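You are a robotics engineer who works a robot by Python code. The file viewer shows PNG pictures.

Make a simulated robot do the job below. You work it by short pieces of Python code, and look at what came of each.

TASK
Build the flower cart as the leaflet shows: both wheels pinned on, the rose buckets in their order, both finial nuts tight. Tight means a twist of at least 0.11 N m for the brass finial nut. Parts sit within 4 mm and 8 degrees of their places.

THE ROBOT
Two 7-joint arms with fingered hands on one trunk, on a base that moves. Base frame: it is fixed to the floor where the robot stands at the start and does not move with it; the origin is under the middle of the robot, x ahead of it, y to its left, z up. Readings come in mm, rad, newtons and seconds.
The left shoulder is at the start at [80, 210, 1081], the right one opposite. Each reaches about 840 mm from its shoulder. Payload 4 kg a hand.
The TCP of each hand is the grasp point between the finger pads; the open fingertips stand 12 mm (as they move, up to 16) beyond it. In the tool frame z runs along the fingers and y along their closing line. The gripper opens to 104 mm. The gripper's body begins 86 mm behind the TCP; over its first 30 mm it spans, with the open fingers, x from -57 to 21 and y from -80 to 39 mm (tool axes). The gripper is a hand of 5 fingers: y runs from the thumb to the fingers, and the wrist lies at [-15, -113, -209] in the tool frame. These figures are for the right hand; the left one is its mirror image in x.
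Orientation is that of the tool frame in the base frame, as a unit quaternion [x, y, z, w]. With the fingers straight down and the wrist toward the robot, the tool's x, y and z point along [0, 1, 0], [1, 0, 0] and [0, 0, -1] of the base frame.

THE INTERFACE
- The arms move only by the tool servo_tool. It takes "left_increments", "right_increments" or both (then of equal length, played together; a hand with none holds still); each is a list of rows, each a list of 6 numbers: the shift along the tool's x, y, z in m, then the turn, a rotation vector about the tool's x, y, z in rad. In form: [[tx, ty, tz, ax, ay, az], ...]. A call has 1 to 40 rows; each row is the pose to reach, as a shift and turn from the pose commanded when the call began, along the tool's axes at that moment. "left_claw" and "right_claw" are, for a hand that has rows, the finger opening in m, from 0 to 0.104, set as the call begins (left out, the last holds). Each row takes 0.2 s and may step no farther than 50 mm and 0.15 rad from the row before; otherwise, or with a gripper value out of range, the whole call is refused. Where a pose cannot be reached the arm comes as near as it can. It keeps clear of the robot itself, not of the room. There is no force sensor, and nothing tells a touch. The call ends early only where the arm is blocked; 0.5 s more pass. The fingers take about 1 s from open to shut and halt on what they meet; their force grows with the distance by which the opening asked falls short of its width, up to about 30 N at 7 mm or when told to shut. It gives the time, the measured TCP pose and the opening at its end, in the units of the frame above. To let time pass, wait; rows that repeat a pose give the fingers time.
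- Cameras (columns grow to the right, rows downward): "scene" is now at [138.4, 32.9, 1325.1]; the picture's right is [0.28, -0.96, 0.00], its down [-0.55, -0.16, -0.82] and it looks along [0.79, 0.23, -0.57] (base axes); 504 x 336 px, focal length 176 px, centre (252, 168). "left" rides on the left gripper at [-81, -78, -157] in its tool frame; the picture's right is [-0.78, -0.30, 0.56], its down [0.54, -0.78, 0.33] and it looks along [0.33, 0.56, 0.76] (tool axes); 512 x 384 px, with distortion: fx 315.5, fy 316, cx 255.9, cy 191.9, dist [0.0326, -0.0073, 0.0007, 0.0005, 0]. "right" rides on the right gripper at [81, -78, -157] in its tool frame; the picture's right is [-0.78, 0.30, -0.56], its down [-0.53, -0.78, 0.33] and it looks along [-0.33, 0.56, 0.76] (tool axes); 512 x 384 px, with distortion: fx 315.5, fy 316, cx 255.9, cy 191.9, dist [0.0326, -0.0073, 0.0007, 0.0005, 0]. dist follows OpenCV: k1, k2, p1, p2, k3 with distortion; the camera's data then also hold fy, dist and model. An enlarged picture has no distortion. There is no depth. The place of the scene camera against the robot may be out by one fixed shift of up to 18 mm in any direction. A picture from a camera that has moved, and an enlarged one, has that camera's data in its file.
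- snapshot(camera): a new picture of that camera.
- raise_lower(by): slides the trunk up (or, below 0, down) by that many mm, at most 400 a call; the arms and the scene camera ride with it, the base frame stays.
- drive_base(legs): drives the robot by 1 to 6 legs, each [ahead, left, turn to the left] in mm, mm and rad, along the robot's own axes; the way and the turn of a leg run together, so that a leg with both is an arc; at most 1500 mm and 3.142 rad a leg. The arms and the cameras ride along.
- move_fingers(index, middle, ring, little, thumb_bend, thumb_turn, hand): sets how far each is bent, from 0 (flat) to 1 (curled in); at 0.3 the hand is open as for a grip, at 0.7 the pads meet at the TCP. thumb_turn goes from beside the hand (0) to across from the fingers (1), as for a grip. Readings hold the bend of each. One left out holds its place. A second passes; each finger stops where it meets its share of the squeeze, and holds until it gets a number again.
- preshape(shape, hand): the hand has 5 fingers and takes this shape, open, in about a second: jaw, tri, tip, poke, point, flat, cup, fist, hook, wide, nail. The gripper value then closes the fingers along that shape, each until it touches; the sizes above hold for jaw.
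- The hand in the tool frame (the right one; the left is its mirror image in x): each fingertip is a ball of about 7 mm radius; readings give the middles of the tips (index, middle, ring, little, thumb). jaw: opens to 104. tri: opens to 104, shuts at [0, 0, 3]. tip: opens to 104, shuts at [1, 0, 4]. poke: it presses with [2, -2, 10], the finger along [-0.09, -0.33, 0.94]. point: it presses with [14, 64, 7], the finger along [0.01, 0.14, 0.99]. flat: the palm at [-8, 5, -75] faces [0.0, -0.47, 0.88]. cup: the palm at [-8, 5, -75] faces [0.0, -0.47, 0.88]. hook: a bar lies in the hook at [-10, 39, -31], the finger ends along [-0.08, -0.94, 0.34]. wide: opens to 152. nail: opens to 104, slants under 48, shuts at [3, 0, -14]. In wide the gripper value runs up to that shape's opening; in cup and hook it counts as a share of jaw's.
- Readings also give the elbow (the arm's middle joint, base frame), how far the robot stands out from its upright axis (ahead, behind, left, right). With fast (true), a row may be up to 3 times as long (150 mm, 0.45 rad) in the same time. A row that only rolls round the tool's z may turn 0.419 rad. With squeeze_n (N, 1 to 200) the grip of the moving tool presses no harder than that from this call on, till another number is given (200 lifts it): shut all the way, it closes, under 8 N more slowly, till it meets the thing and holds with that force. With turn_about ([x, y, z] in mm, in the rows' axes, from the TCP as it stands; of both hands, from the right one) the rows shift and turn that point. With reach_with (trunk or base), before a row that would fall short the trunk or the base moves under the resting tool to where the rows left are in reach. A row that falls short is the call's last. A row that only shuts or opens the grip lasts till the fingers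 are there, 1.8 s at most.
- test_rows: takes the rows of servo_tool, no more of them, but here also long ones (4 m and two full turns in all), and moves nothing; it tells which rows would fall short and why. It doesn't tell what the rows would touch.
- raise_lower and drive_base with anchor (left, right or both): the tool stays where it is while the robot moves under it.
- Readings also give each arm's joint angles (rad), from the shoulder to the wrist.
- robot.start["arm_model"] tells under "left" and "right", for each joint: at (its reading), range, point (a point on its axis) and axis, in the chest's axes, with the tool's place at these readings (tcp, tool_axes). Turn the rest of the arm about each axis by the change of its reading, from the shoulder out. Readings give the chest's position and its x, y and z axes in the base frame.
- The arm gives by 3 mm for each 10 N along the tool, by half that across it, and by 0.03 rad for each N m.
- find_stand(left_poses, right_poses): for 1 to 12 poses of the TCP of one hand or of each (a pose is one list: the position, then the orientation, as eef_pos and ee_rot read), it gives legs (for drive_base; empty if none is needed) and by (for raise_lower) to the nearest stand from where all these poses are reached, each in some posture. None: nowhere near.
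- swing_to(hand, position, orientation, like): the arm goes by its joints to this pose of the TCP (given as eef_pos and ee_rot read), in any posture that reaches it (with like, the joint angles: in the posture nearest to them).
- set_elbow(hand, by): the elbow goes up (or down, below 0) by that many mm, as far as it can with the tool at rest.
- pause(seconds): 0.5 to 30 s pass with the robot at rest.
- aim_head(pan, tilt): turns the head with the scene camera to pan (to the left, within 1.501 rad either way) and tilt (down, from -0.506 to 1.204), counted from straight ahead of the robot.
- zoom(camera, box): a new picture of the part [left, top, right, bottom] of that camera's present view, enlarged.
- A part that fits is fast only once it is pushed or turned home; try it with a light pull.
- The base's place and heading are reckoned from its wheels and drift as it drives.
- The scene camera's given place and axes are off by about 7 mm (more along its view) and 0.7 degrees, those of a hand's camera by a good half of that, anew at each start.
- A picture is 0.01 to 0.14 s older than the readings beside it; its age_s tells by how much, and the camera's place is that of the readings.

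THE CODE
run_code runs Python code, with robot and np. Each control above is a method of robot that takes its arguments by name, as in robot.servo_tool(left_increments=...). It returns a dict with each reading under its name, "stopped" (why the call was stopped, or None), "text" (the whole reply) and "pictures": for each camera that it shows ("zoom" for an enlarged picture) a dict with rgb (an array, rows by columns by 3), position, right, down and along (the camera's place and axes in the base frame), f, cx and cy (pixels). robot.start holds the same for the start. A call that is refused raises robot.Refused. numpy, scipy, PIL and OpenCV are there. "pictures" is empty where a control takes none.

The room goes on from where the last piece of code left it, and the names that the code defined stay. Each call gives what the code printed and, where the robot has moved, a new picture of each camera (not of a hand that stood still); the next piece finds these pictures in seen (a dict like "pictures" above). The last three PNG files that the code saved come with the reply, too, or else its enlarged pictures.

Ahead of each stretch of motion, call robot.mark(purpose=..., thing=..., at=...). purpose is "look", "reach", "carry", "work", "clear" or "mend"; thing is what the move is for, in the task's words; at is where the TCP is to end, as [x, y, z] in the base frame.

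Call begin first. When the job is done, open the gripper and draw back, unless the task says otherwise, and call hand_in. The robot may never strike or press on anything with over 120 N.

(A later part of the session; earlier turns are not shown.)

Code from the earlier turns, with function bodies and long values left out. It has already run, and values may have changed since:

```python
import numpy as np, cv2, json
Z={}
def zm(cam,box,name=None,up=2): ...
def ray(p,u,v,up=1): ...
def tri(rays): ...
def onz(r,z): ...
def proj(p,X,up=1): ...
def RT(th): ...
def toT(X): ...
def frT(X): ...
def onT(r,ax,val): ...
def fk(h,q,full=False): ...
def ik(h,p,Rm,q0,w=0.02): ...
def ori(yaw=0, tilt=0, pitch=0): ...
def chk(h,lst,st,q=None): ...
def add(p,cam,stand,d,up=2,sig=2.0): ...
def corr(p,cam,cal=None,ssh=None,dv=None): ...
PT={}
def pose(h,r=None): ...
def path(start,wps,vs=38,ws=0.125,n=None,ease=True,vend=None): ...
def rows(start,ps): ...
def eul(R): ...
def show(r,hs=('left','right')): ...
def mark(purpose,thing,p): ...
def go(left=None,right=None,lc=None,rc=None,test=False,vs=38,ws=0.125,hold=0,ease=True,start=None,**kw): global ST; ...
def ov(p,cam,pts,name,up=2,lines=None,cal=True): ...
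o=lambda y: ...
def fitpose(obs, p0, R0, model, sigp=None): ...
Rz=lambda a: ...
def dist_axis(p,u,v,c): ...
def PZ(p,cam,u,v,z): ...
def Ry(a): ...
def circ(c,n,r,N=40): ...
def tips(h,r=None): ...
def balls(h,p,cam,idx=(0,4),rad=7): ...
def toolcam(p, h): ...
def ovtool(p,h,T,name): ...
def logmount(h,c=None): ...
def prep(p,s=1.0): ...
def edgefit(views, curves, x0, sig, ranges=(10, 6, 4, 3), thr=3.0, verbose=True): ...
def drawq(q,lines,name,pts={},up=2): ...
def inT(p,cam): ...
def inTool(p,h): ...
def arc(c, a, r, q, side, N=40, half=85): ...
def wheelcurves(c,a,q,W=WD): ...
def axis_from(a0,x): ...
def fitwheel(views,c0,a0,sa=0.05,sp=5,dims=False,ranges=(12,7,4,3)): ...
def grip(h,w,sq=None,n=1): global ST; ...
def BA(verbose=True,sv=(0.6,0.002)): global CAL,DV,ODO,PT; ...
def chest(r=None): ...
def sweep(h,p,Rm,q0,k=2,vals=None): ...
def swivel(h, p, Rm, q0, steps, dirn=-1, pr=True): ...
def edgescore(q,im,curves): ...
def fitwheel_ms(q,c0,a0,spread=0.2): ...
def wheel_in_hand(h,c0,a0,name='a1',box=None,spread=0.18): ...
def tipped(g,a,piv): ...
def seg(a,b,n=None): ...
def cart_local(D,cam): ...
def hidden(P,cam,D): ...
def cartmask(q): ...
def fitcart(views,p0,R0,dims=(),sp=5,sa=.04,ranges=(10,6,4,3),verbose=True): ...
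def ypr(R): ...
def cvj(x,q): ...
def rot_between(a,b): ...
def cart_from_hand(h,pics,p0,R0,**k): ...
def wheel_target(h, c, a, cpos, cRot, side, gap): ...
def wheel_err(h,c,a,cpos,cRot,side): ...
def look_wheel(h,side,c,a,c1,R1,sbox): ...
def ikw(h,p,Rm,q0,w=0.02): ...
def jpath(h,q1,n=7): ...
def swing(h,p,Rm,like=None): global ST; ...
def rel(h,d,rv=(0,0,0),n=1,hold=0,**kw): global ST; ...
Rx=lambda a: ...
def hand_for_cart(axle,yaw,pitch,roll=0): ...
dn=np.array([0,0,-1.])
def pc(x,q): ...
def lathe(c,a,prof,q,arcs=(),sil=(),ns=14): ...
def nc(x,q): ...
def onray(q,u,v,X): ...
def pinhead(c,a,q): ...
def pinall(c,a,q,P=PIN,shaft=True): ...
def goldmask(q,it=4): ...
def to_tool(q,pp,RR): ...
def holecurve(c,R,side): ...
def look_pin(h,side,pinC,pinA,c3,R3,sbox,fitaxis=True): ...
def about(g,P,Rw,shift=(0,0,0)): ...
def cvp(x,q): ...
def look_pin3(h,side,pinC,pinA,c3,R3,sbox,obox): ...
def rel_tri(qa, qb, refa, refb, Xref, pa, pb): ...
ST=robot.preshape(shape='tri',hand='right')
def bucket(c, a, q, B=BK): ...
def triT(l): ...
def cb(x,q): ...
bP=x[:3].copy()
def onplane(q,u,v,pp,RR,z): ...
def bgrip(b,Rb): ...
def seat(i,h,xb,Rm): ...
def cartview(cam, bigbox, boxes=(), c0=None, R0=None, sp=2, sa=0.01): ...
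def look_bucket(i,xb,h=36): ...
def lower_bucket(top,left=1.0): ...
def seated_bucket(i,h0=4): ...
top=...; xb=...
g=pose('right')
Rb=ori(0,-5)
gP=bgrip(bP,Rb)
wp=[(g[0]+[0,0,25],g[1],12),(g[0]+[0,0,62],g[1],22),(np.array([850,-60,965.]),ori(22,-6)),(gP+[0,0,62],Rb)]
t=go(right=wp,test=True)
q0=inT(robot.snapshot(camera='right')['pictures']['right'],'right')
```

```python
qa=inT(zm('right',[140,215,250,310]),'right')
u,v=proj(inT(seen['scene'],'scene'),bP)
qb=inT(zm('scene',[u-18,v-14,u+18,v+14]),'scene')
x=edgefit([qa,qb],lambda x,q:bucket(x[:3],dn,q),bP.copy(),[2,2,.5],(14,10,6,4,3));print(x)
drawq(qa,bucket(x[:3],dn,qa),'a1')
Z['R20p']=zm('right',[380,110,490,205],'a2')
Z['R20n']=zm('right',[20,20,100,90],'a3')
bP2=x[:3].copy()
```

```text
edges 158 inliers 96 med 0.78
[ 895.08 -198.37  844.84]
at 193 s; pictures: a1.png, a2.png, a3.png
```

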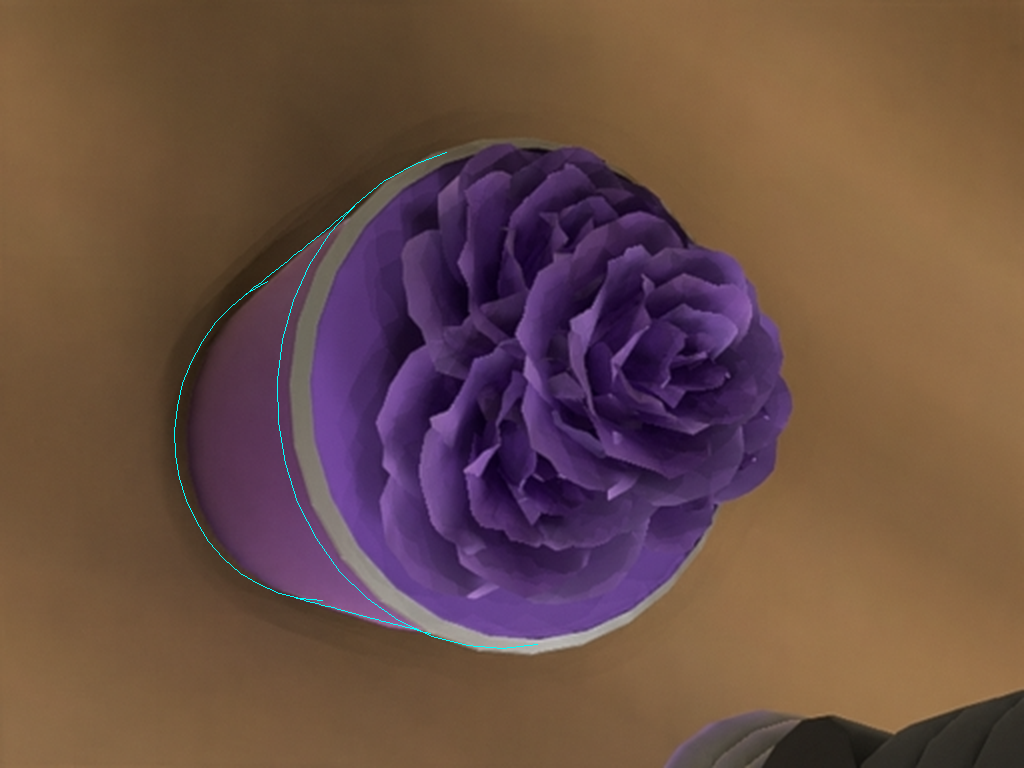

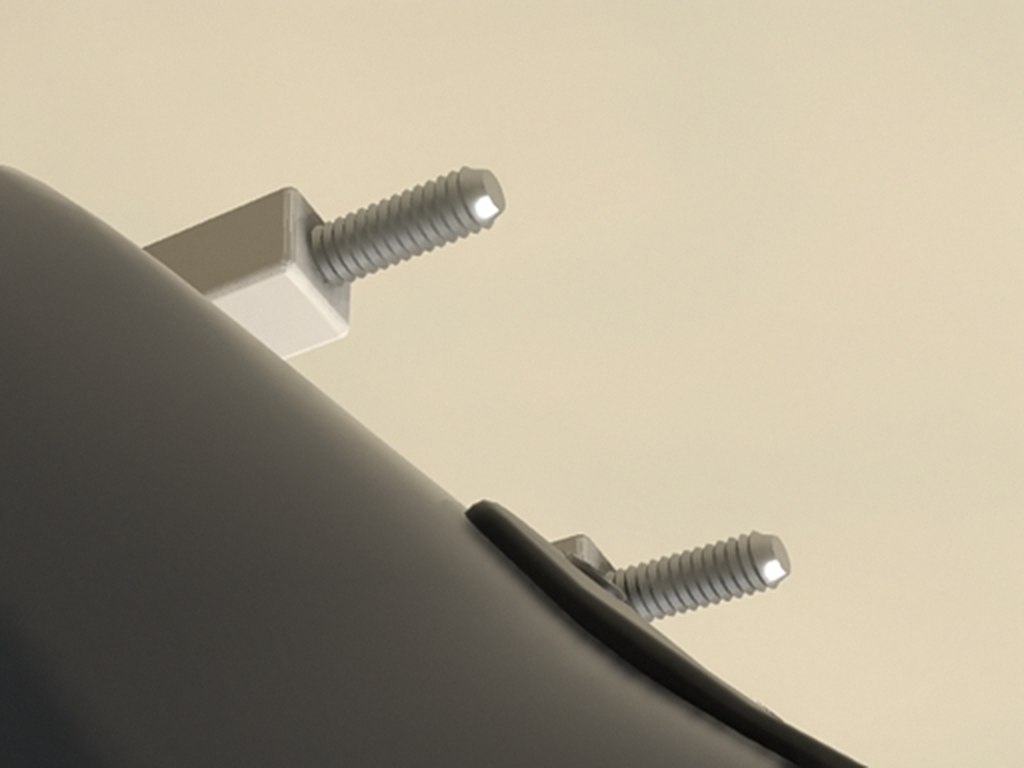

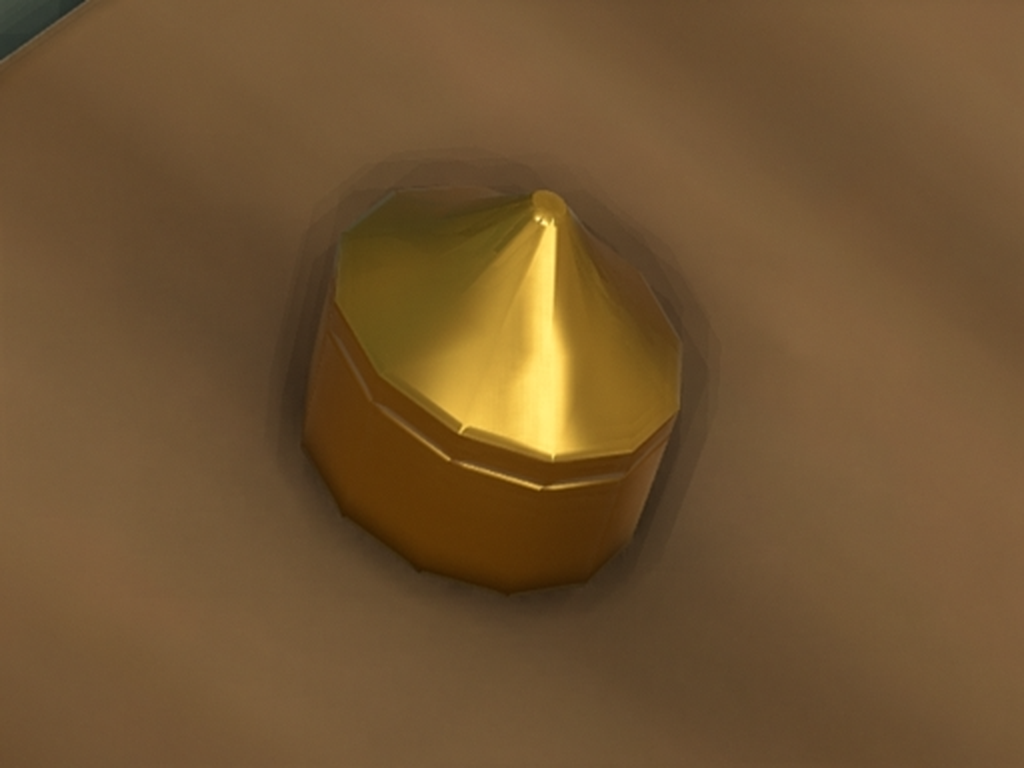

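```python
c0=np.r_[onray(qa,*proj(qa,bP2,2),bP2)] if False else bP2
ray0=bP2-qa['position'];c0=qa['position']+ray0*(848.8-qa['position'][2])/ray0[2]+[0.5,-.8,0]
x=edgefit([qa],lambda x,q:bucket(x[:3],dn,q),c0,[2,2,2],(12,8,6,4,3));print(c0,x)
drawq(qa,bucket(x[:3],dn,qa),'a1');bP2=x[:3].copy()
```

```text
edges 87 inliers 72 med 0.47
[ 894.19 -197.46  848.8 ] [ 893.46 -196.64  852.92]
at 193 s; pictures: a1.png
```

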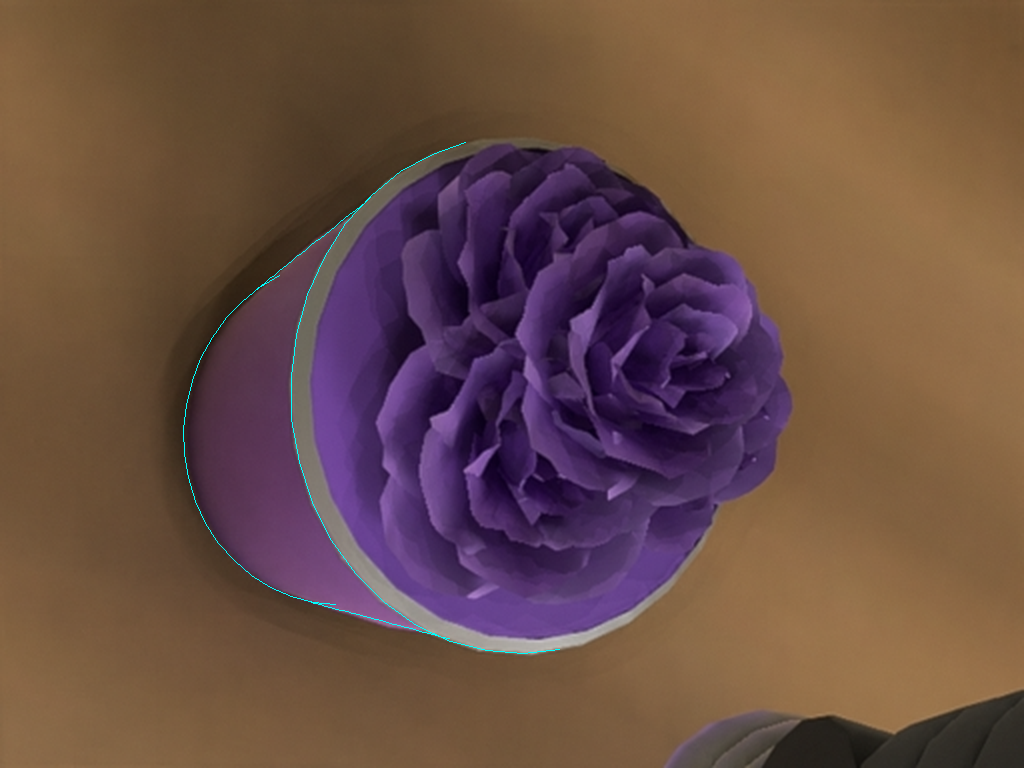

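```python
g=pose('right')
tgt=g[0]+[-.5,-.3,-62.6]
go(right=[(tgt,g[1],18)])
grip('right',0,8)
pp,RR=pose('right');print(pp,ST['right_claw'] if 'right_claw' in ST else '')
qa=inT(zm('right',[160,170,330,330]),'right')
c0=pp+RR@xb
x=edgefit([qa],lambda x,q:bucket(x[:3],axis_from(dn,x[3:]),q),np.r_[c0,0,0],[1.5,1.5,1,.03,.03],(14,10,6,4,3));print(x,RR.T@(x[:3]-pp))
drawq(qa,bucket(x[:3],axis_from(dn,x[3:]),qa),'a1');xbP=RR.T@(x[:3]-pp)
```

```text
5 rows
right [ 894.7 -195.2  847.3] [ 0.3 -5.3 -0.5] w 67.4 q [ 1.16  0.96 -1.32  1.57  0.7  -1.18  0.27] elb [ 504. -286.  988.]
  err [-1.1  1.9  0.8] [0. 0. 0.]
right w 38.8 tips [[8.6, 24.7, 3.7], [-9.0, 25.2, 4.5], [-0.3, -28.2, 3.6]] 
[ 894.77 -195.03  847.4 ] 
edges 86 inliers 61 med 0.55
[ 895.64 -196.11  847.4    -0.01    0.03] [-1.08  0.87  0.09]
at 196 s; pictures: scene, right, a1.png
```

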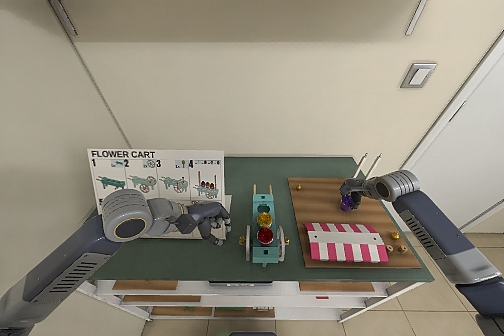

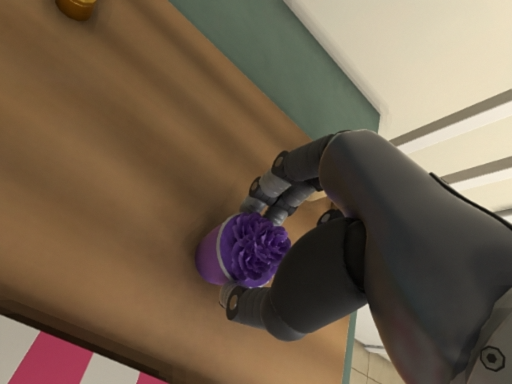

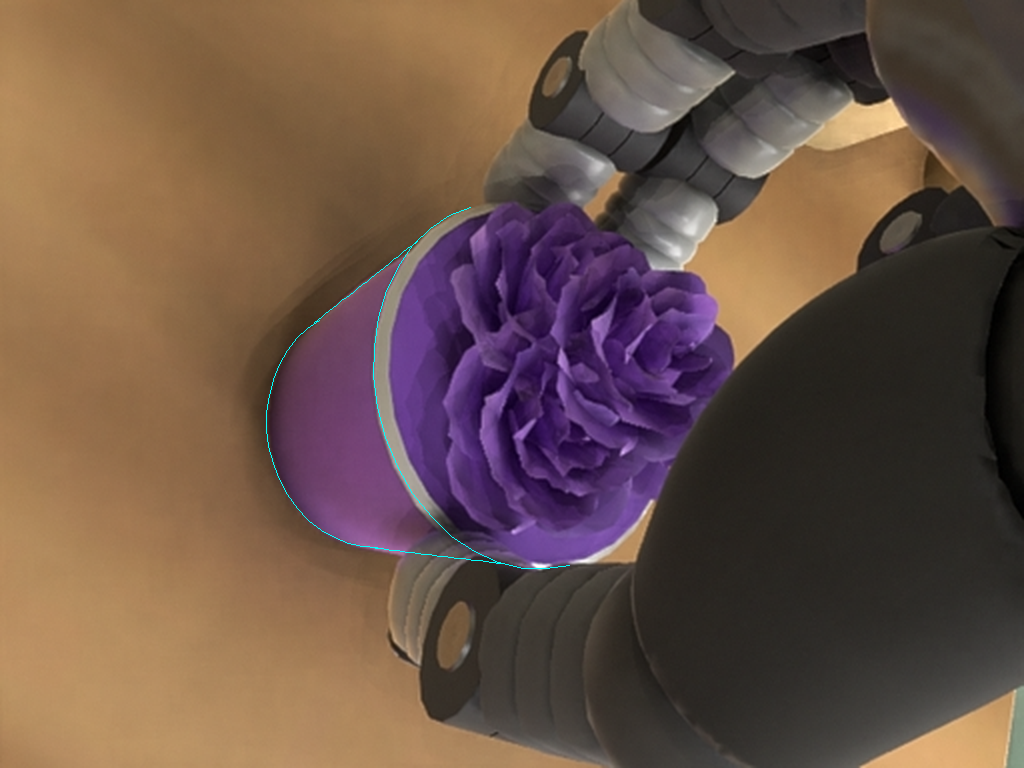

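```python
g=pose('right');xb=np.array([-.8,-1.,-1.5])
Rb2=ori(66,-5.3)
wp=[(g[0]+[0,0,14],g[1],7),(g[0]+[-5,15,90],ori(5,-5.3),28),(np.array([860,-30,975.]),ori(35,-5.3)),(seat(1,68,xb,Rb2)+[3,-20,0],ori(62,-5.3)),(seat(1,55,xb,Rb2),Rb2,16),(seat(1,37,xb,Rb2),Rb2,10)]
t=go(right=wp,test=True);print(t['text'][:300])
print(ikw('right',wp[-1][0],Rb2,np.array([0.6,1.2,-1.24,1.98,1.04,-1.4,0.25])))
```

```text
18 rows: every row is in reach
right fingertips at the last pose, as now bent (base frame): [[706.0, 465.0, 932.0], [723.0, 465.0, 934.0], [733.0, 433.0, 996.0], [743.0, 431.0, 1004.0], [713.0, 412.0, 934.0]]
every row is in reach
right fingertips at the last pose, as now bent (base frame): [[706.0, 465.0, 932.0], [723.0, 465.0, 934.0], [733.0, 433.0, 996.0], [743.0, 431.0, 1004.0], [713.0, 412.0, 934.0]]
right q [ 0.58  1.16 -1.23  1.7   1.2  -1.29 -0.19] e 0.0 0.0 elb [ 643. -220. 1032.] wr [ 778.   23. 1147.]
[ 0.58  1.16 -1.23  1.7   1.2  -1.29 -0.19]
at 196 s; pictures: scene
```

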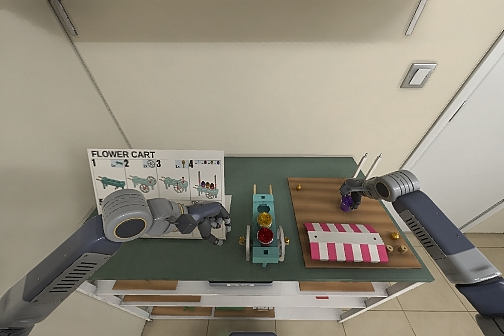

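```python
mark('carry','purple rose bucket',seat(1,3,xb,Rb2))
go(right=wp)
top,ax,xb=look_bucket(1,xb)
print(xb)
```

```text
18 rows
right [829.3 121.1 936.2] [65.5 -5.7  0.2] w 37.3 q [ 0.6   1.17 -1.24  1.72  1.2  -1.27 -0.17] elb [ 641. -223. 1036.]
  err [ 0.5 -3.4 -0.7] [-0.01 -0.47 -0.52]
right cart [778.76 124.8  897.95] [0.76 0.91 0.37]
left cart [779.14 122.47 895.24] [ 0.55 -0.11  0.36]
edges 166 inliers 129 med 0.47
top-seat [-1.97 -1.47 34.43] prior [-2.26 -5.32 33.46] axis [ 0.03 -0.   -1.  ] bottom xy [-0.84 -1.61]
[ 0.45  2.61 -2.61]
at 201 s; pictures: scene, right, a1.png, a2.png
```

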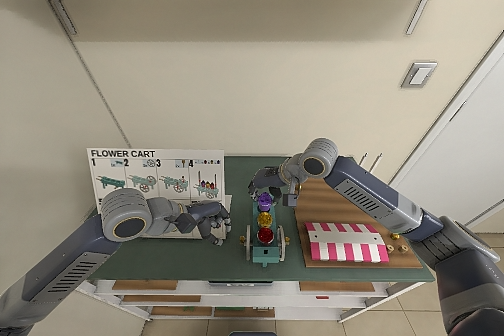

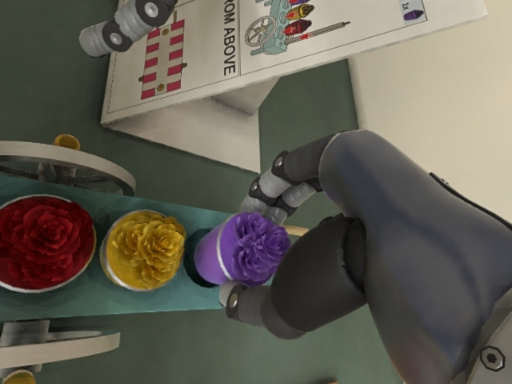

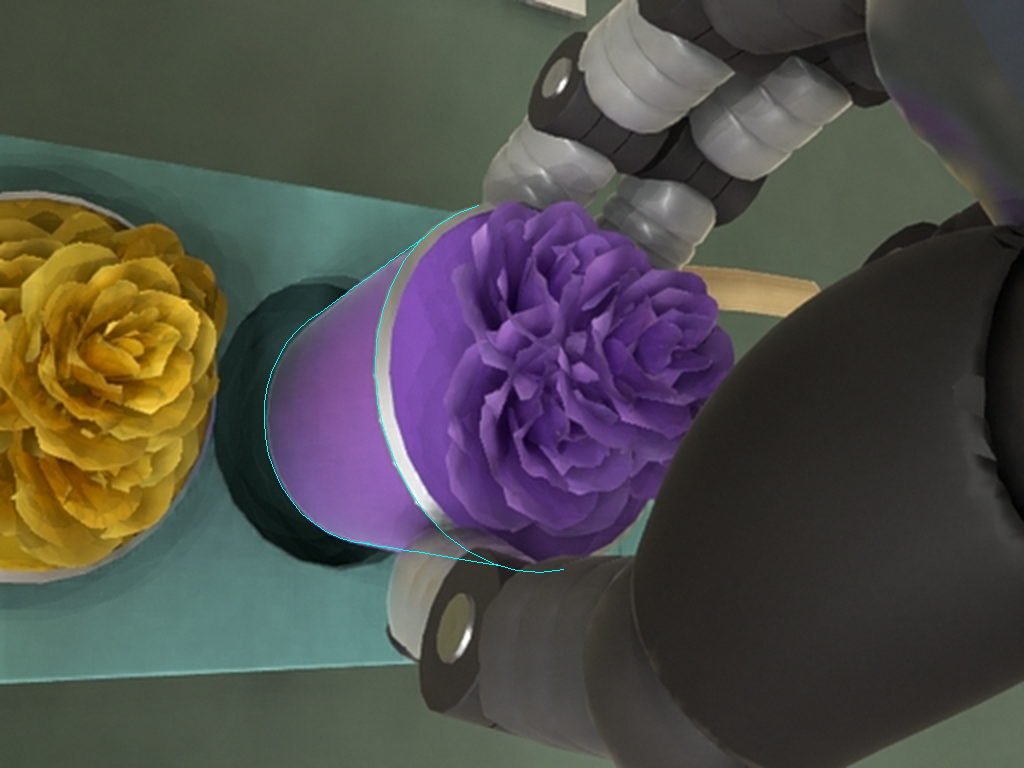

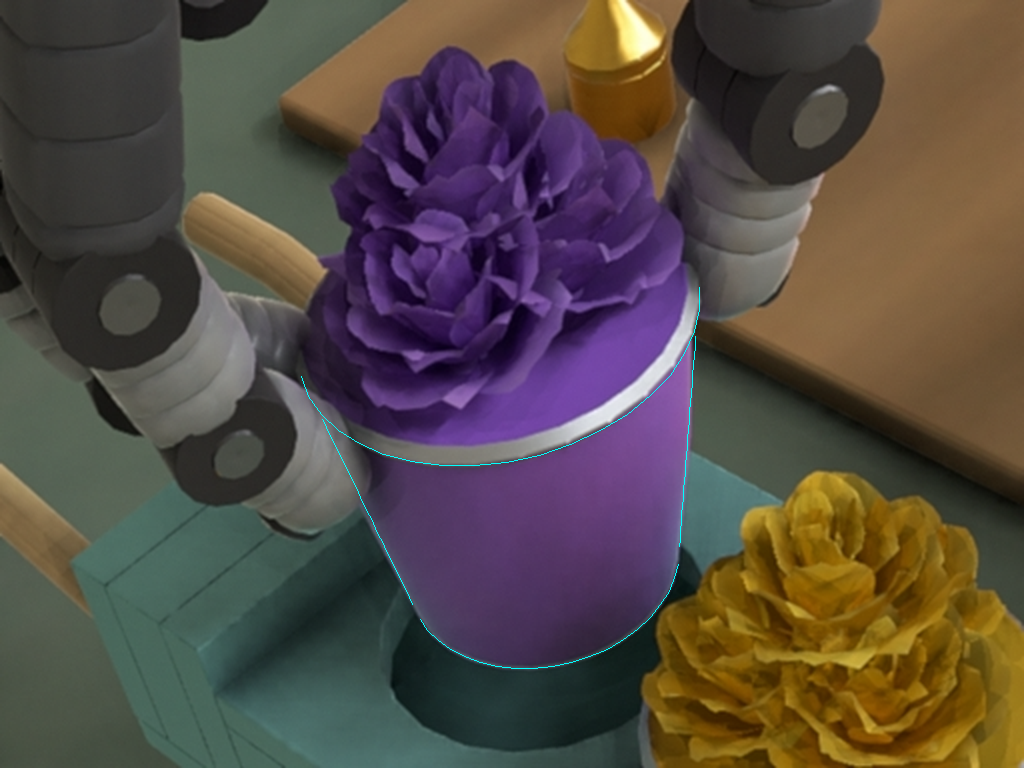

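```python
lower_bucket(top+[.5,0,0],left=3.3)
seated_bucket(1)
```

```text
7 rows
right [829.8 124.7 905. ] [65.6 -5.5  0.3] w 37.3 q [ 0.61  1.11 -1.31  1.71  1.15 -1.21 -0.19] elb [ 631. -225. 1019.]
  err [-0.8  2.1 -0.1] [0.19 0.17 0.12]
left cart [779.08 122.46 895.08] [ 0.56 -0.12  0.18]
scene cart [777.9  123.9  894.68] [0.39 0.24 0.17]
edges 91 inliers 63 med 0.45
top-seat [-1.91  0.66  6.48] [ 0.08 -0.04 -1.  ]
at 203 s; pictures: scene, right, a2.png, a3.png
```

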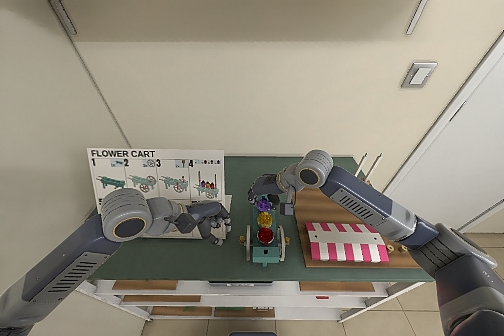

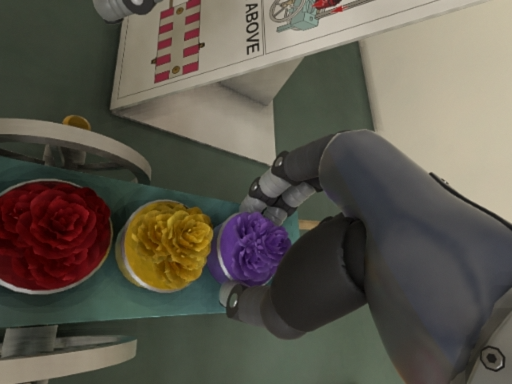

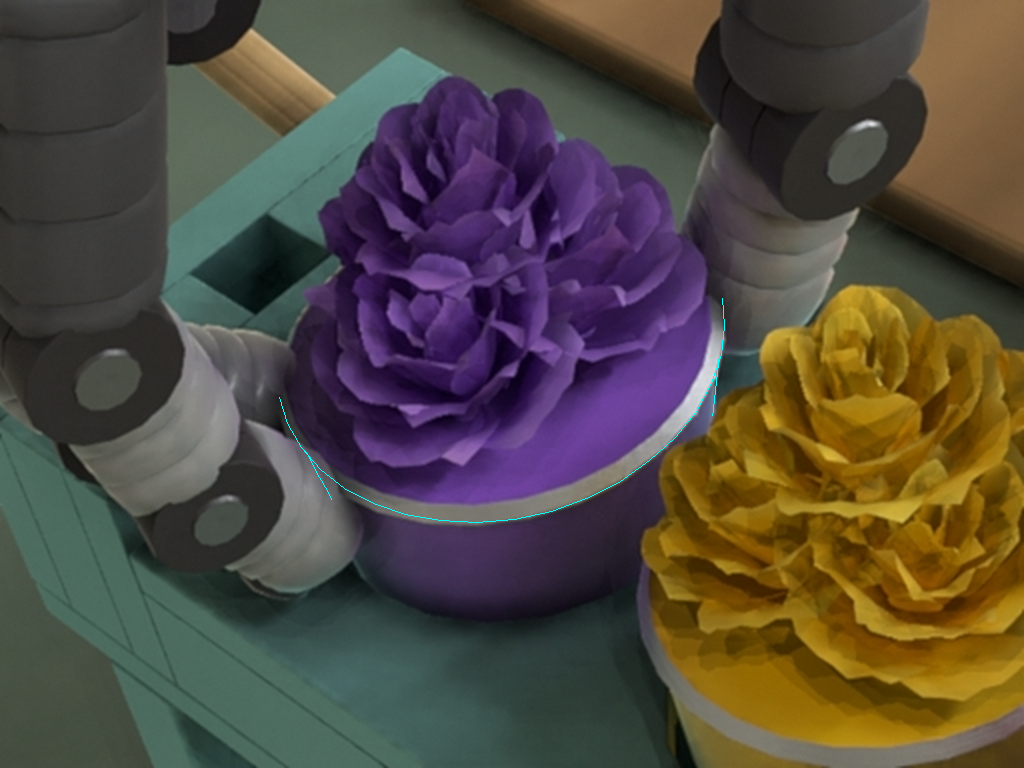

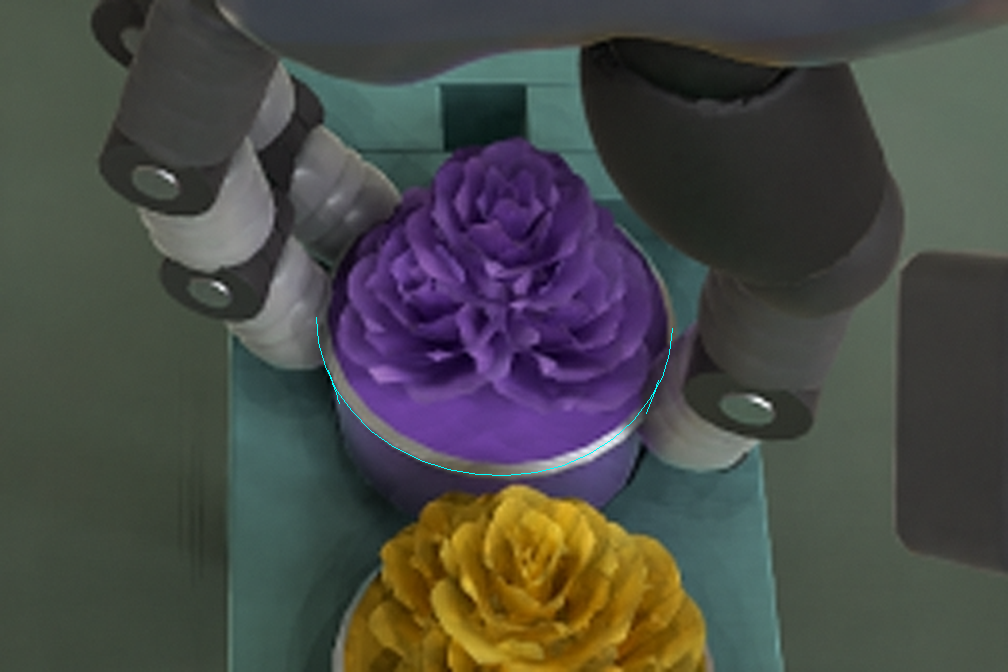

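```python
g=pose('right')
mark('clear','purple rose bucket',g[0]+[0,0,62])
go(right=[(g[0]+[0,0,1.],g[1])],ease=False,rc=56,hold=1)
P2=np.array([1007.7,-311.2,987.1]);P1=np.array([1007.2,-256.2,987.2])
Rp=ori(0,0)
wp=[(g[0]+[0,0,25],g[1],12),(g[0]+[0,0,62],g[1],22),(np.array([900,-80,1025.]),ori(33,-3)),(P2+[-8,25,42],ori(3,0)),(P2+[1.5,0,30],Rp,14)]
t=go(right=wp+[(P2+[1.5,0,-22],Rp),(P2+[1.5,0,45],Rp)],test=True);print(t['text'][:300])
q=ikw('right',P2+[0,0,-22],Rp,np.array([1.13,1.09,-1.22,1.62,0.8,-1.32,0.29]))
for X_ in (872,685):
    for yw in (0,90):
        ikw('right',np.array([X_,124,1060.]),ori(yw),np.array([0.6,1.2,-1.24,1.8,1.2,-1.3,0.]))
```

```text
1 rows
right [830.5 125.5 907.4] [65.6 -5.7  0.2] w 49.8 q [ 0.61  1.12 -1.31  1.71  1.16 -1.21 -0.19] elb [ 635. -222. 1022.]
  err [0.7 0.8 1.4] [-0.2  -0.16 -0.01]
23 rows: every row is in reach
right fingertips at the last pose, as now bent (base frame): [[1079.0, 134.0, 1027.0], [1086.0, 117.0, 1027.0], [1055.0, 86.0, 1094.0], [1061.0, 76.0, 1099.0], [1018.0, 98.0, 1028.0]]
every row is in reach
right fingertips at the last pose, as now bent (base frame): [[1079.0, 134.0, 1027.0], [1086.0, 117.0, 1027.0], [1055.0, 86.0, 1094.0], [1061.0, 76.0, 1099.0], [1018.0, 98.0, 1028.0]]
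right q [ 0.84  1.38 -0.96  0.76  1.11 -1.19 -0.21] e 0.0 0.0 elb [ 609. -285. 1088.] wr [ 894. -326. 1174.]
right q [ 0.28  1.53 -1.11  1.59  0.9  -1.78  1.08] e 0.0 0.0 elb [ 707. -155. 1135.] wr [ 758.  109. 1269.]
right q [ 0.33  1.47 -0.94  1.14  1.66 -1.63 -0.74] e 0.0 0.0 elb [ 700. -167. 1114.] wr [ 887.   10. 1269.]
right q [ 0.28  1.76 -1.14  2.15  1.32 -2.01  1.75] e 0.0 0.0 elb [ 704. -153. 1205.] wr [ 571.  109. 1269.]
right q [ 0.57  1.38 -0.94  1.94  1.75 -1.59 -0.19] e 0.0 0.0 elb [ 663. -226. 1087.] wr [ 700.   10. 1269.]
at 204 s; pictures: scene, right
```

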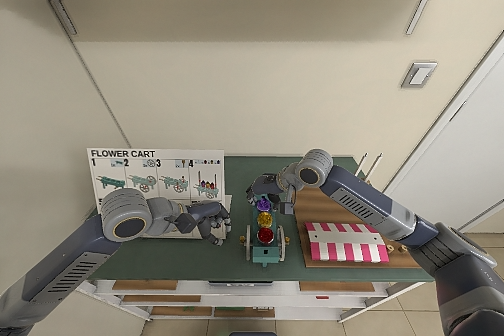

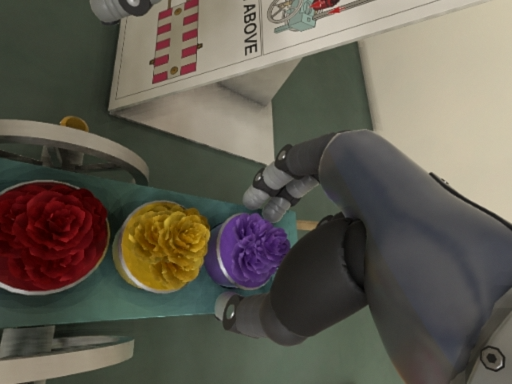

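```python
Z['S21a']=zm('scene',[0,0,504,160],'a1')
Z['S21b']=zm('scene',[380,0,460,54],'a2')
q=inT(Z['S21a'],'scene');print(q['position'])
print([k for k in Z.keys()]);print({k:np.round(toT(np.array(v)),0) if np.shape(v)==(3,) else v for k,v in PT.items()})
from PIL import Image
Image.fromarray(robot.start['pictures']['scene']['rgb']).resize((1008,672),Image.LANCZOS).save('a3.png')
print(inT(robot.start['pictures']['scene'],'scene')['position'])
```

```text
[ 481.32  157.85 1376.67]
['leaf', 'tray', 'cart', 'l1', 'l2', 'l3', 'L_tray', 'R_tray', 'S_tray', 'wide', 'c2', 'l4', 'l34', 'Rcart', 'R2tray', 'S2tray', 'L2leaf', 'R2leaf', 'S2leaf', 'S2cart', 'R3a', 'R3b', 'S3', 'R4a', 'R4b', 'S4', 'R5a', 'R5b', 'S5', 'R6a', 'R6b', 'R6c', 'R6d', 'S6', 'R7a', 'R7b', 'S7', 'S7b', 't', 'R8', 't1', 'L9a', 'L9b', 'R9', 'R9b', 'L10', 'R10', 't2', 'R11', 'S11', 'L11', 'L12', 'S12', 'L12p', 'R12p', 'R12a', 'L13w', 'R13', 'S14', 'L15', 'L16', 'R16', 'L17', 'R17', 'S18', 'L18', 'R18', 'R19', 'S19', 'R20', 'S20', 'R20p', 'R20n', 'S21a', 'S21b']
{'aHR': array([ 756., -228.,  840.]), 'aHL': array([759., -42., 840.]), 'nutL': array([988., -33., 838.]), 'whL': array([906., -99., 834.]), 'tNL': array([681.,  -1., 807.]), 'tFL': array([1058.,    2.,  808.]), 'rRN': array([ 737., -249.,  839.]), 'rRF': array([ 774., -249.,  840.]), 'rLN': array([741., -21., 839.]), 'rLF': array([778., -22., 840.]), 'aFL': array([820., -23., 820.]), 'pin1': array([ 733., -269.,  848.]), 'nutR': array([ 776., -314.,  838.]), 'whR': array([ 904., -290.,  835.]), 'tNR': array([ 685., -348.,  807.]), 'pin2': array([ 734., -314.,  847.]), 'post1': array([1007., -256.,  987.]), 'post2': array([1008., -311.,  987.]), 'c0sF': array([1078.,  221.,  890.]), 'c0FR': array([1113.,  208.,  889.]), 'c0FL': array([1112.,  236.,  890.]),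 'c0sB': array([1076.,  408.,  895.]), 'c0BL': array([1110.,  422.,  896.]), 'c0BR': array([1110.,  394.,  895.]), 'c0hN': array([1010.,  270.,  850.]), 'lfTR': array([ 914.,  250., 1063.]), 'lfFr': array([ 897.,  260., 1037.]), 'c0hF': array([1151.,  273.,  840.]), 'aFR': array([ 816., -250.,  821.]), 'c1sF': array([685., 155., 890.]), 'c1sB': array([871., 151., 895.]), 'c1FR': array([671., 120., 890.]), 'c1FL': array([699., 120., 890.]), 'c1FRn': array([672., 190., 890.]), 'c1FLn': array([700., 190., 891.]), 'c1BL': array([885., 116., 895.]), 'c1BR': array([857., 116., 895.]), 'c1BLn': array([885., 186., 896.]), 'c1BRn': array([859., 186., 895.]), 'c1hF': array([733.,  86., 850.]), 'c1hN': array([737., 221., 848.])}
[ 146.97  -20.61 1313.22]
at 204 s; pictures: a1.png, a2.png, a3.png
```

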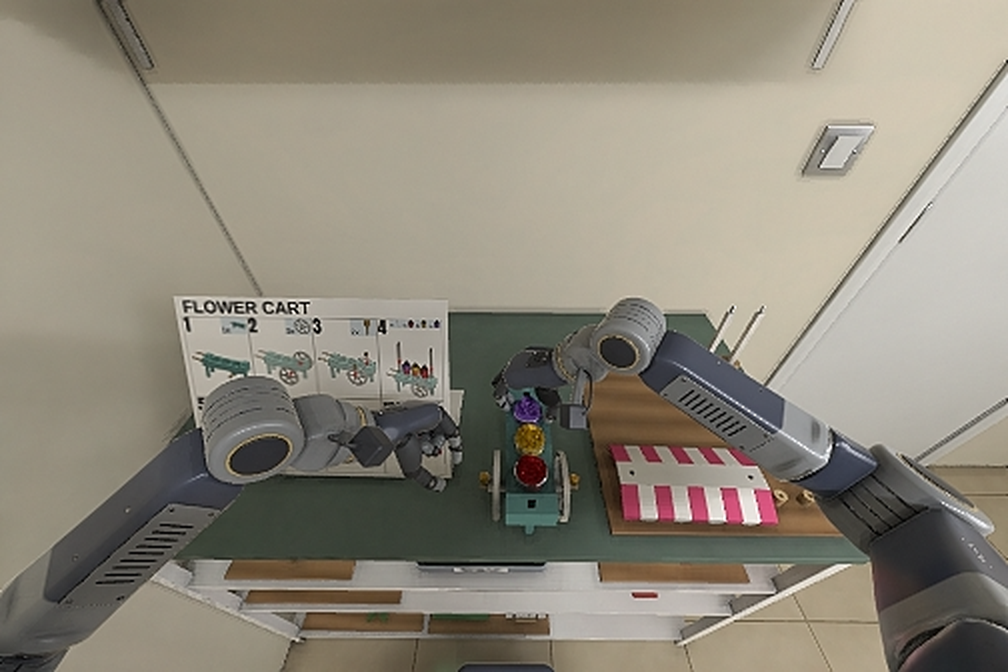

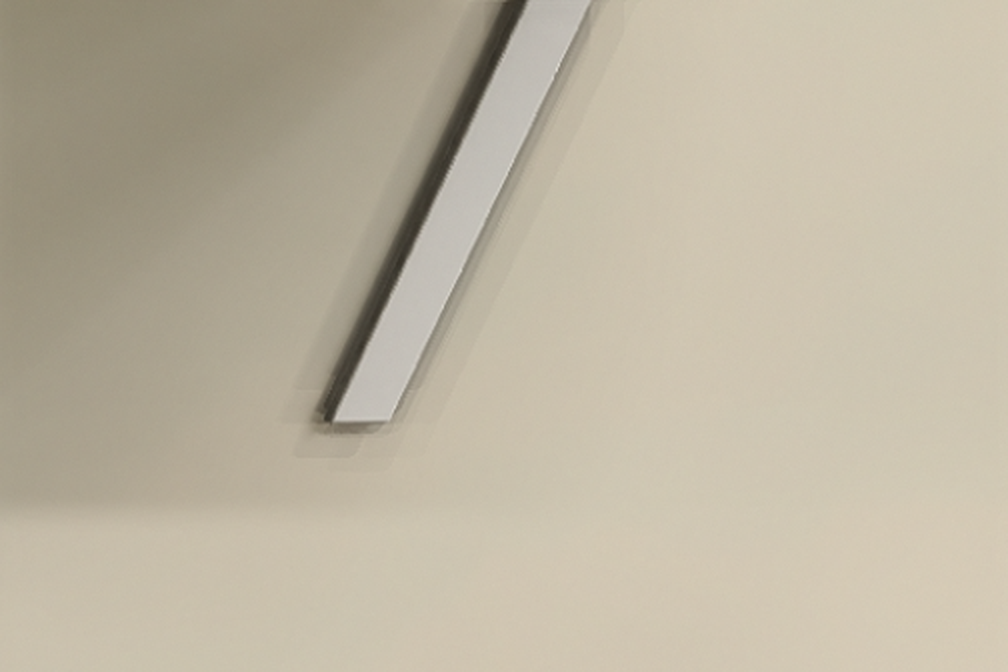

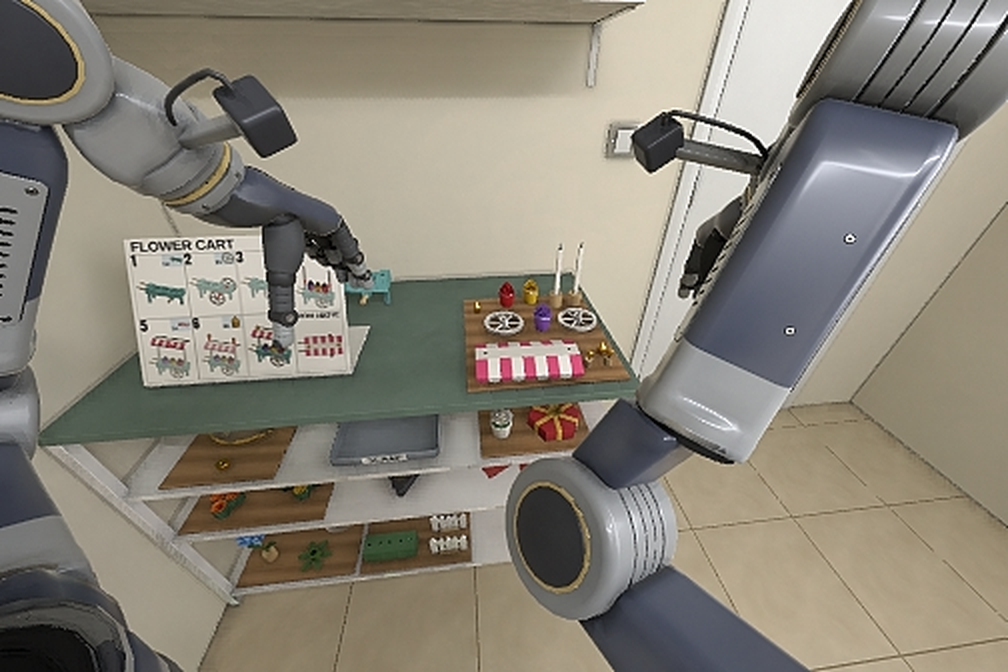

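```python
qs=inT(robot.start['pictures']['scene'],'scene');o,d=ray(qs,597,27,2);s=o+d*(1235-o[0])/d[0];print('shelf at wall',s);o,d=ray(qs,644,4,2);print('shelf front',o+d*(s[2]-o[2])/d[2])
go(right=wp[:2],ease=False)
mark('reach','post',P2+[0,0,-20])
go(right=wp[2:],rc=34)
pp,RR=pose('right');tips('right')
q0=inT(robot.snapshot(camera='right')['pictures']['right'],'right')
print(proj(q0,P2),proj(q0,P2-[0,0,150]),proj(q0,P1))
```

```text
shelf at wall [1235.   -372.74 1435.95]
shelf front [ 954.2  -362.17 1435.95]
4 rows
right [828.9 123.2 966. ] [65.6 -5.3  0.1] w 55.2 q [ 0.57  1.23 -1.18  1.72  1.26 -1.33 -0.15] elb [ 649. -222. 1051.]
  err [-1.  -1.5 -1. ] [-0.12  0.3  -0.01]
16 rows
right [1010.1 -310.8 1016.6] [ 0.1 -0.   0.2] w 34.8 q [ 0.83  1.48 -0.96  0.73  1.16 -1.26 -0.21] elb [ 615. -284. 1122.]
  err [ 0.9  0.4 -0.5] [-0.03 -0.16  0.11]
[223.81 260.85] [153.78 285.51] [151.26 220.28]
at 209 s; pictures: scene, right
```

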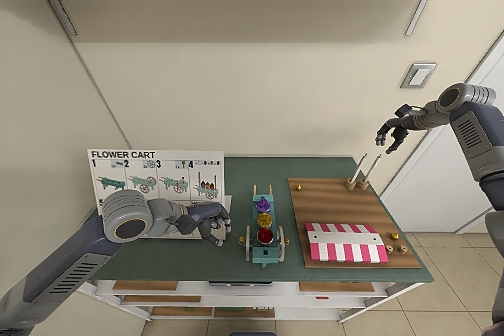

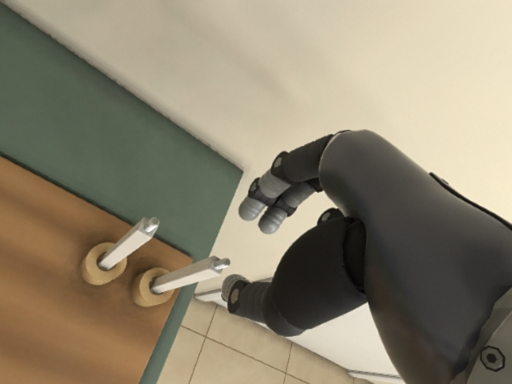

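```python
Z['R22']=zm('right',[125,225,245,315],'a1')
Z['R22b']=zm('right',[75,205,185,290],'a2')
qs=inT(seen['scene'],'scene');u,v=proj(qs,(P1+P2)/2-[0,0,80])
Z['S22']=zm('scene',[u-42,v-28,u+42,v+28],'a3')
print(tips('right'))
ql=inT(robot.snapshot(camera='left')['pictures']['left'],'left');print(proj(ql,P2),proj(ql,P2-[0,0,150]),ql['position'])
```

```text
[[1034.35 -302.62 1012.86]
 [1033.38 -320.03 1012.67]
 [1003.45 -336.05 1071.7 ]
 [1002.05 -347.65 1078.8 ]
 [ 985.16 -311.62 1013.23]]
[ 403.33 -199.98] [385.71 -61.89] [ 636.66  258.3  1114.08]
at 209 s; pictures: a1.png, a2.png, a3.png
```

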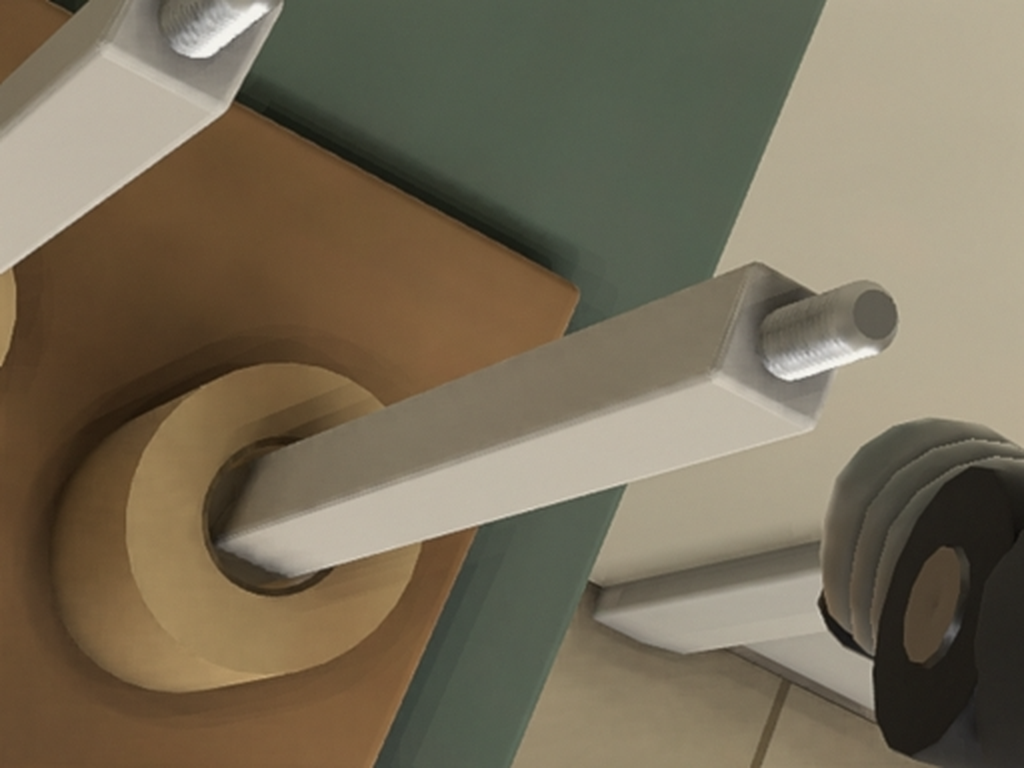

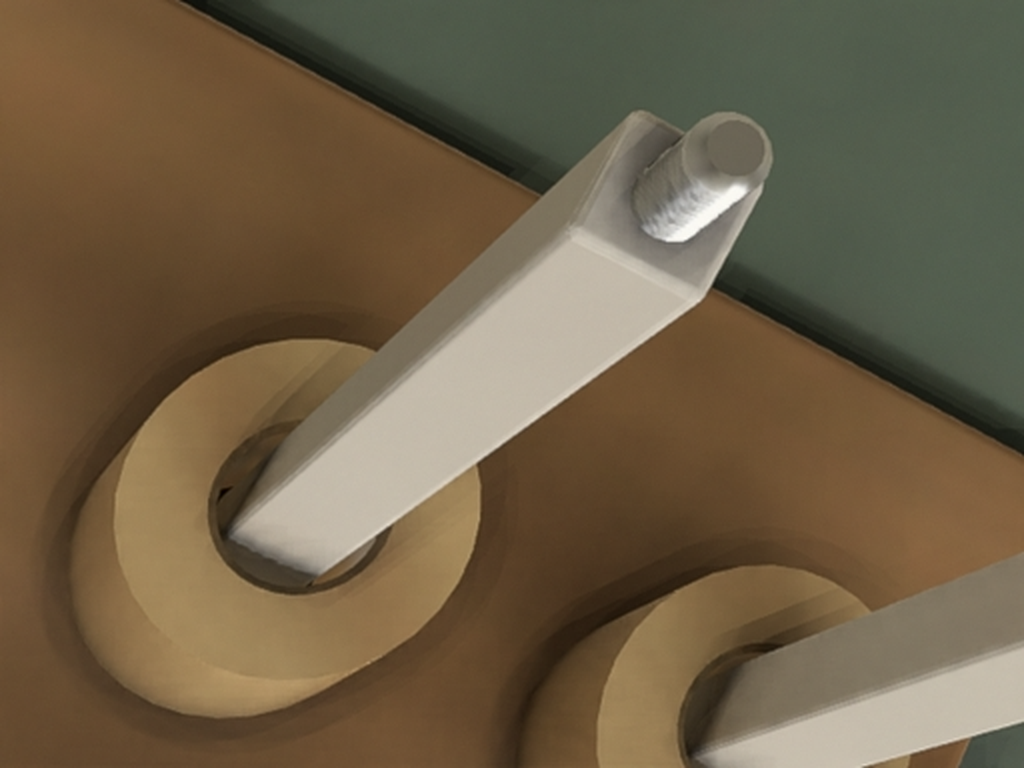

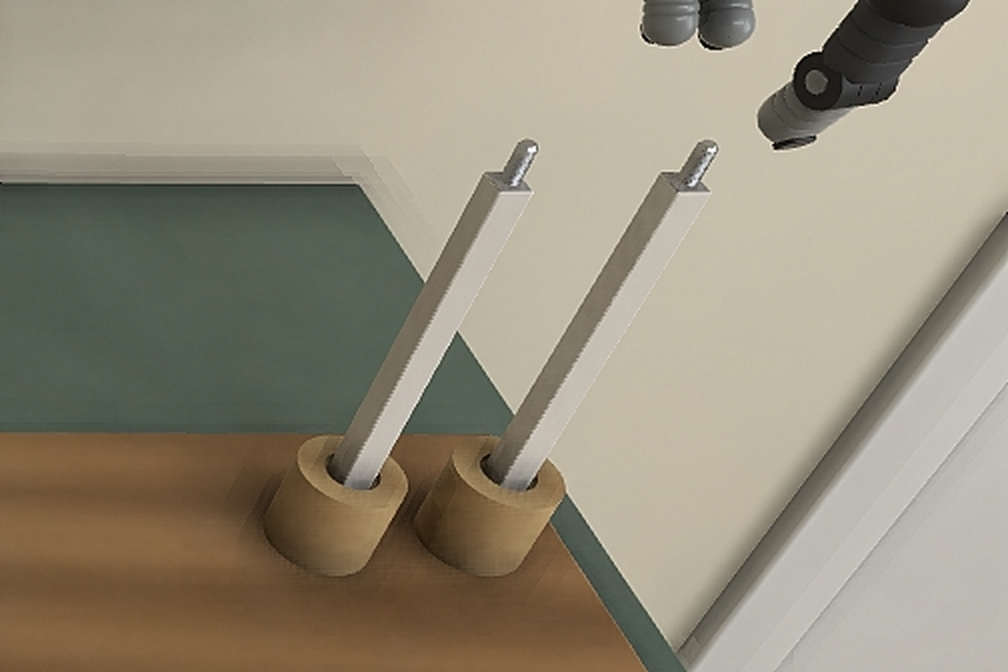

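```python
from scipy.optimize import least_squares
qa=inT(Z['R22'],'right');qb=inT(Z['R22b'],'right');qc=inT(Z['R20p'],'right');qs=inT(Z['S22'],'scene')
def cor(c,psi,hw,sx,sy,z): return np.r_[c+hw*np.array([sx*np.cos(psi)-sy*np.sin(psi),sx*np.sin(psi)+sy*np.cos(psi)]),z]
def res(x):
    c2,c1=x[0:2],x[2:4];p2,p1,hw,zs,zt,z0=x[4:10];oc=x[10:13];os_=x[13:16]
    r=[]
    def a(q,X,uv,w=1):r.extend(w*(proj(q,X,2)-uv))
    a(qa,cor(c2,p2,hw,1,1,zs),(757,260));a(qa,cor(c2,p2,hw,-1,1,zs),(712,372));a(qa,cor(c2,p2,hw,-1,-1,zs),(817,431));a(qa,np.r_[c2,zt],(875,312));a(qa,cor(c2,p2,hw,-1,1,z0),(216,544))
    a(qb,cor(c1,p1,hw,1,1,zs),(640,108));a(qb,cor(c1,p1,hw,-1,1,zs),(570,230));a(qb,cor(c1,p1,hw,-1,-1,zs),(700,300));a(qb,np.r_[c1,zt],(735,148));a(qb,cor(c1,p1,hw,-1,1,z0),(228,538));a(qb,cor(c1,p1,hw,-1,-1,z0),(313,583))
    a(qc,cor(c1,p1,hw,1,1,zs)+oc,(290,185));a(qc,cor(c1,p1,hw,-1,1,zs)+oc,(287,262));a(qc,cor(c1,p1,hw,-1,-1,zs)+oc,(350,331));a(qc,np.r_[c1,zt]+oc,(492,190));a(qc,np.r_[c2,zt]+oc,(778,556))
    a(qs,np.r_[c1,zt]+os_,(529,143));a(qs,np.r_[c2,zt]+os_,(708,144));a(qs,cor(c1,p1,hw,-1,1,zs)+os_,(499,191));a(qs,cor(c1,p1,hw,-1,-1,zs)+os_,(534,192));a(qs,cor(c2,p2,hw,-1,1,zs)+os_,(676,191));a(qs,cor(c2,p2,hw,-1,-1,zs)+os_,(711,192))
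    r.extend(oc/1.0);r.extend(os_/1.5);r.append((z0-807.5)/.7)
    return np.array(r)
s=least_squares(res,np.r_[P2[:2],P1[:2],0,0,5.4,970,987,807.5,np.zeros(6)]);print(s.x,np.degrees(s.x[4:6]),np.abs(s.fun).max(),np.sqrt((s.fun**2).mean()))
print(np.round(s.fun,1))
```

```text
[1013.53 -319.1  1012.69 -260.4     0.02    0.01    5.48  959.28  975.11  814.44    6.41   -6.31   10.42    7.53   -5.55    3.02] [1.1  0.76] 10.418831763490415 3.404707342960904
[ 1.  -0.3  1.5  0.5 -0.4 -4.4 -0.6  1.3 -6.6 -2.3  1.2  2.3  1.5  0.8  1.4 -0.   1.3  2.8 -4.4 -0.6  1.1 -3.   0.7 -3.  -0.1  0.4 -2.   2.5 -2.2 -0.3  2.6
  0.9 -3.6 -1.   4.1 -1.8 -4.1  1.3 -4.6  0.4  4.   1.6  3.4  0.5  6.4 -6.3 10.4  5.  -3.7  2.   9.9]
at 209 s; pictures: none, as the robot has not moved
```

```python
s=least_squares(lambda x:res(x)[:-1],np.r_[P2[:2],P1[:2],0,0,5.4,970,987,807.5,np.zeros(6)]);print(s.x,np.degrees(s.x[4:6]),np.abs(s.fun).max(),np.sqrt((s.fun**2).mean()))
print(np.round(s.fun,1));PS=s.x.copy()
from PIL import Image
for k,n in (('L12p','a2'),('R12p','a3')):
    im=Z[k]['rgb'];Image.fromarray(im).resize((im.shape[1]*2,im.shape[0]*2),Image.LANCZOS).save(n+'.png')
zm('right',[90,245,122,278],'a1')
```

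```text
[1007.82 -313.18 1007.1  -258.35    0.02    0.01    5.14  974.13  989.09  840.36    0.67    0.76    0.89    0.05    1.33   -1.52] [0.96 0.55] 4.257051444699414 1.5525051853738157
[ 1.1  0.5  1.1  1.9 -0.3 -2.4  0.8  2.3 -3.9 -2.4  0.2  1.3 -0.5  0.3  0.   0.4  1.   1.7 -3.8 -2.6  2.4 -4.3  1.6 -2.   0.7  0.7 -1.7  2.6 -1.3  0.1  0.8
 -1.4  0.3 -0.1  0.1 -0.8  0.7  0.5 -1.1 -0.4  1.   0.9 -0.8 -0.1  0.7  0.8  0.9  0.   0.9 -1. ]
at 209 s; pictures: a2.png, a3.png, a1.png
```

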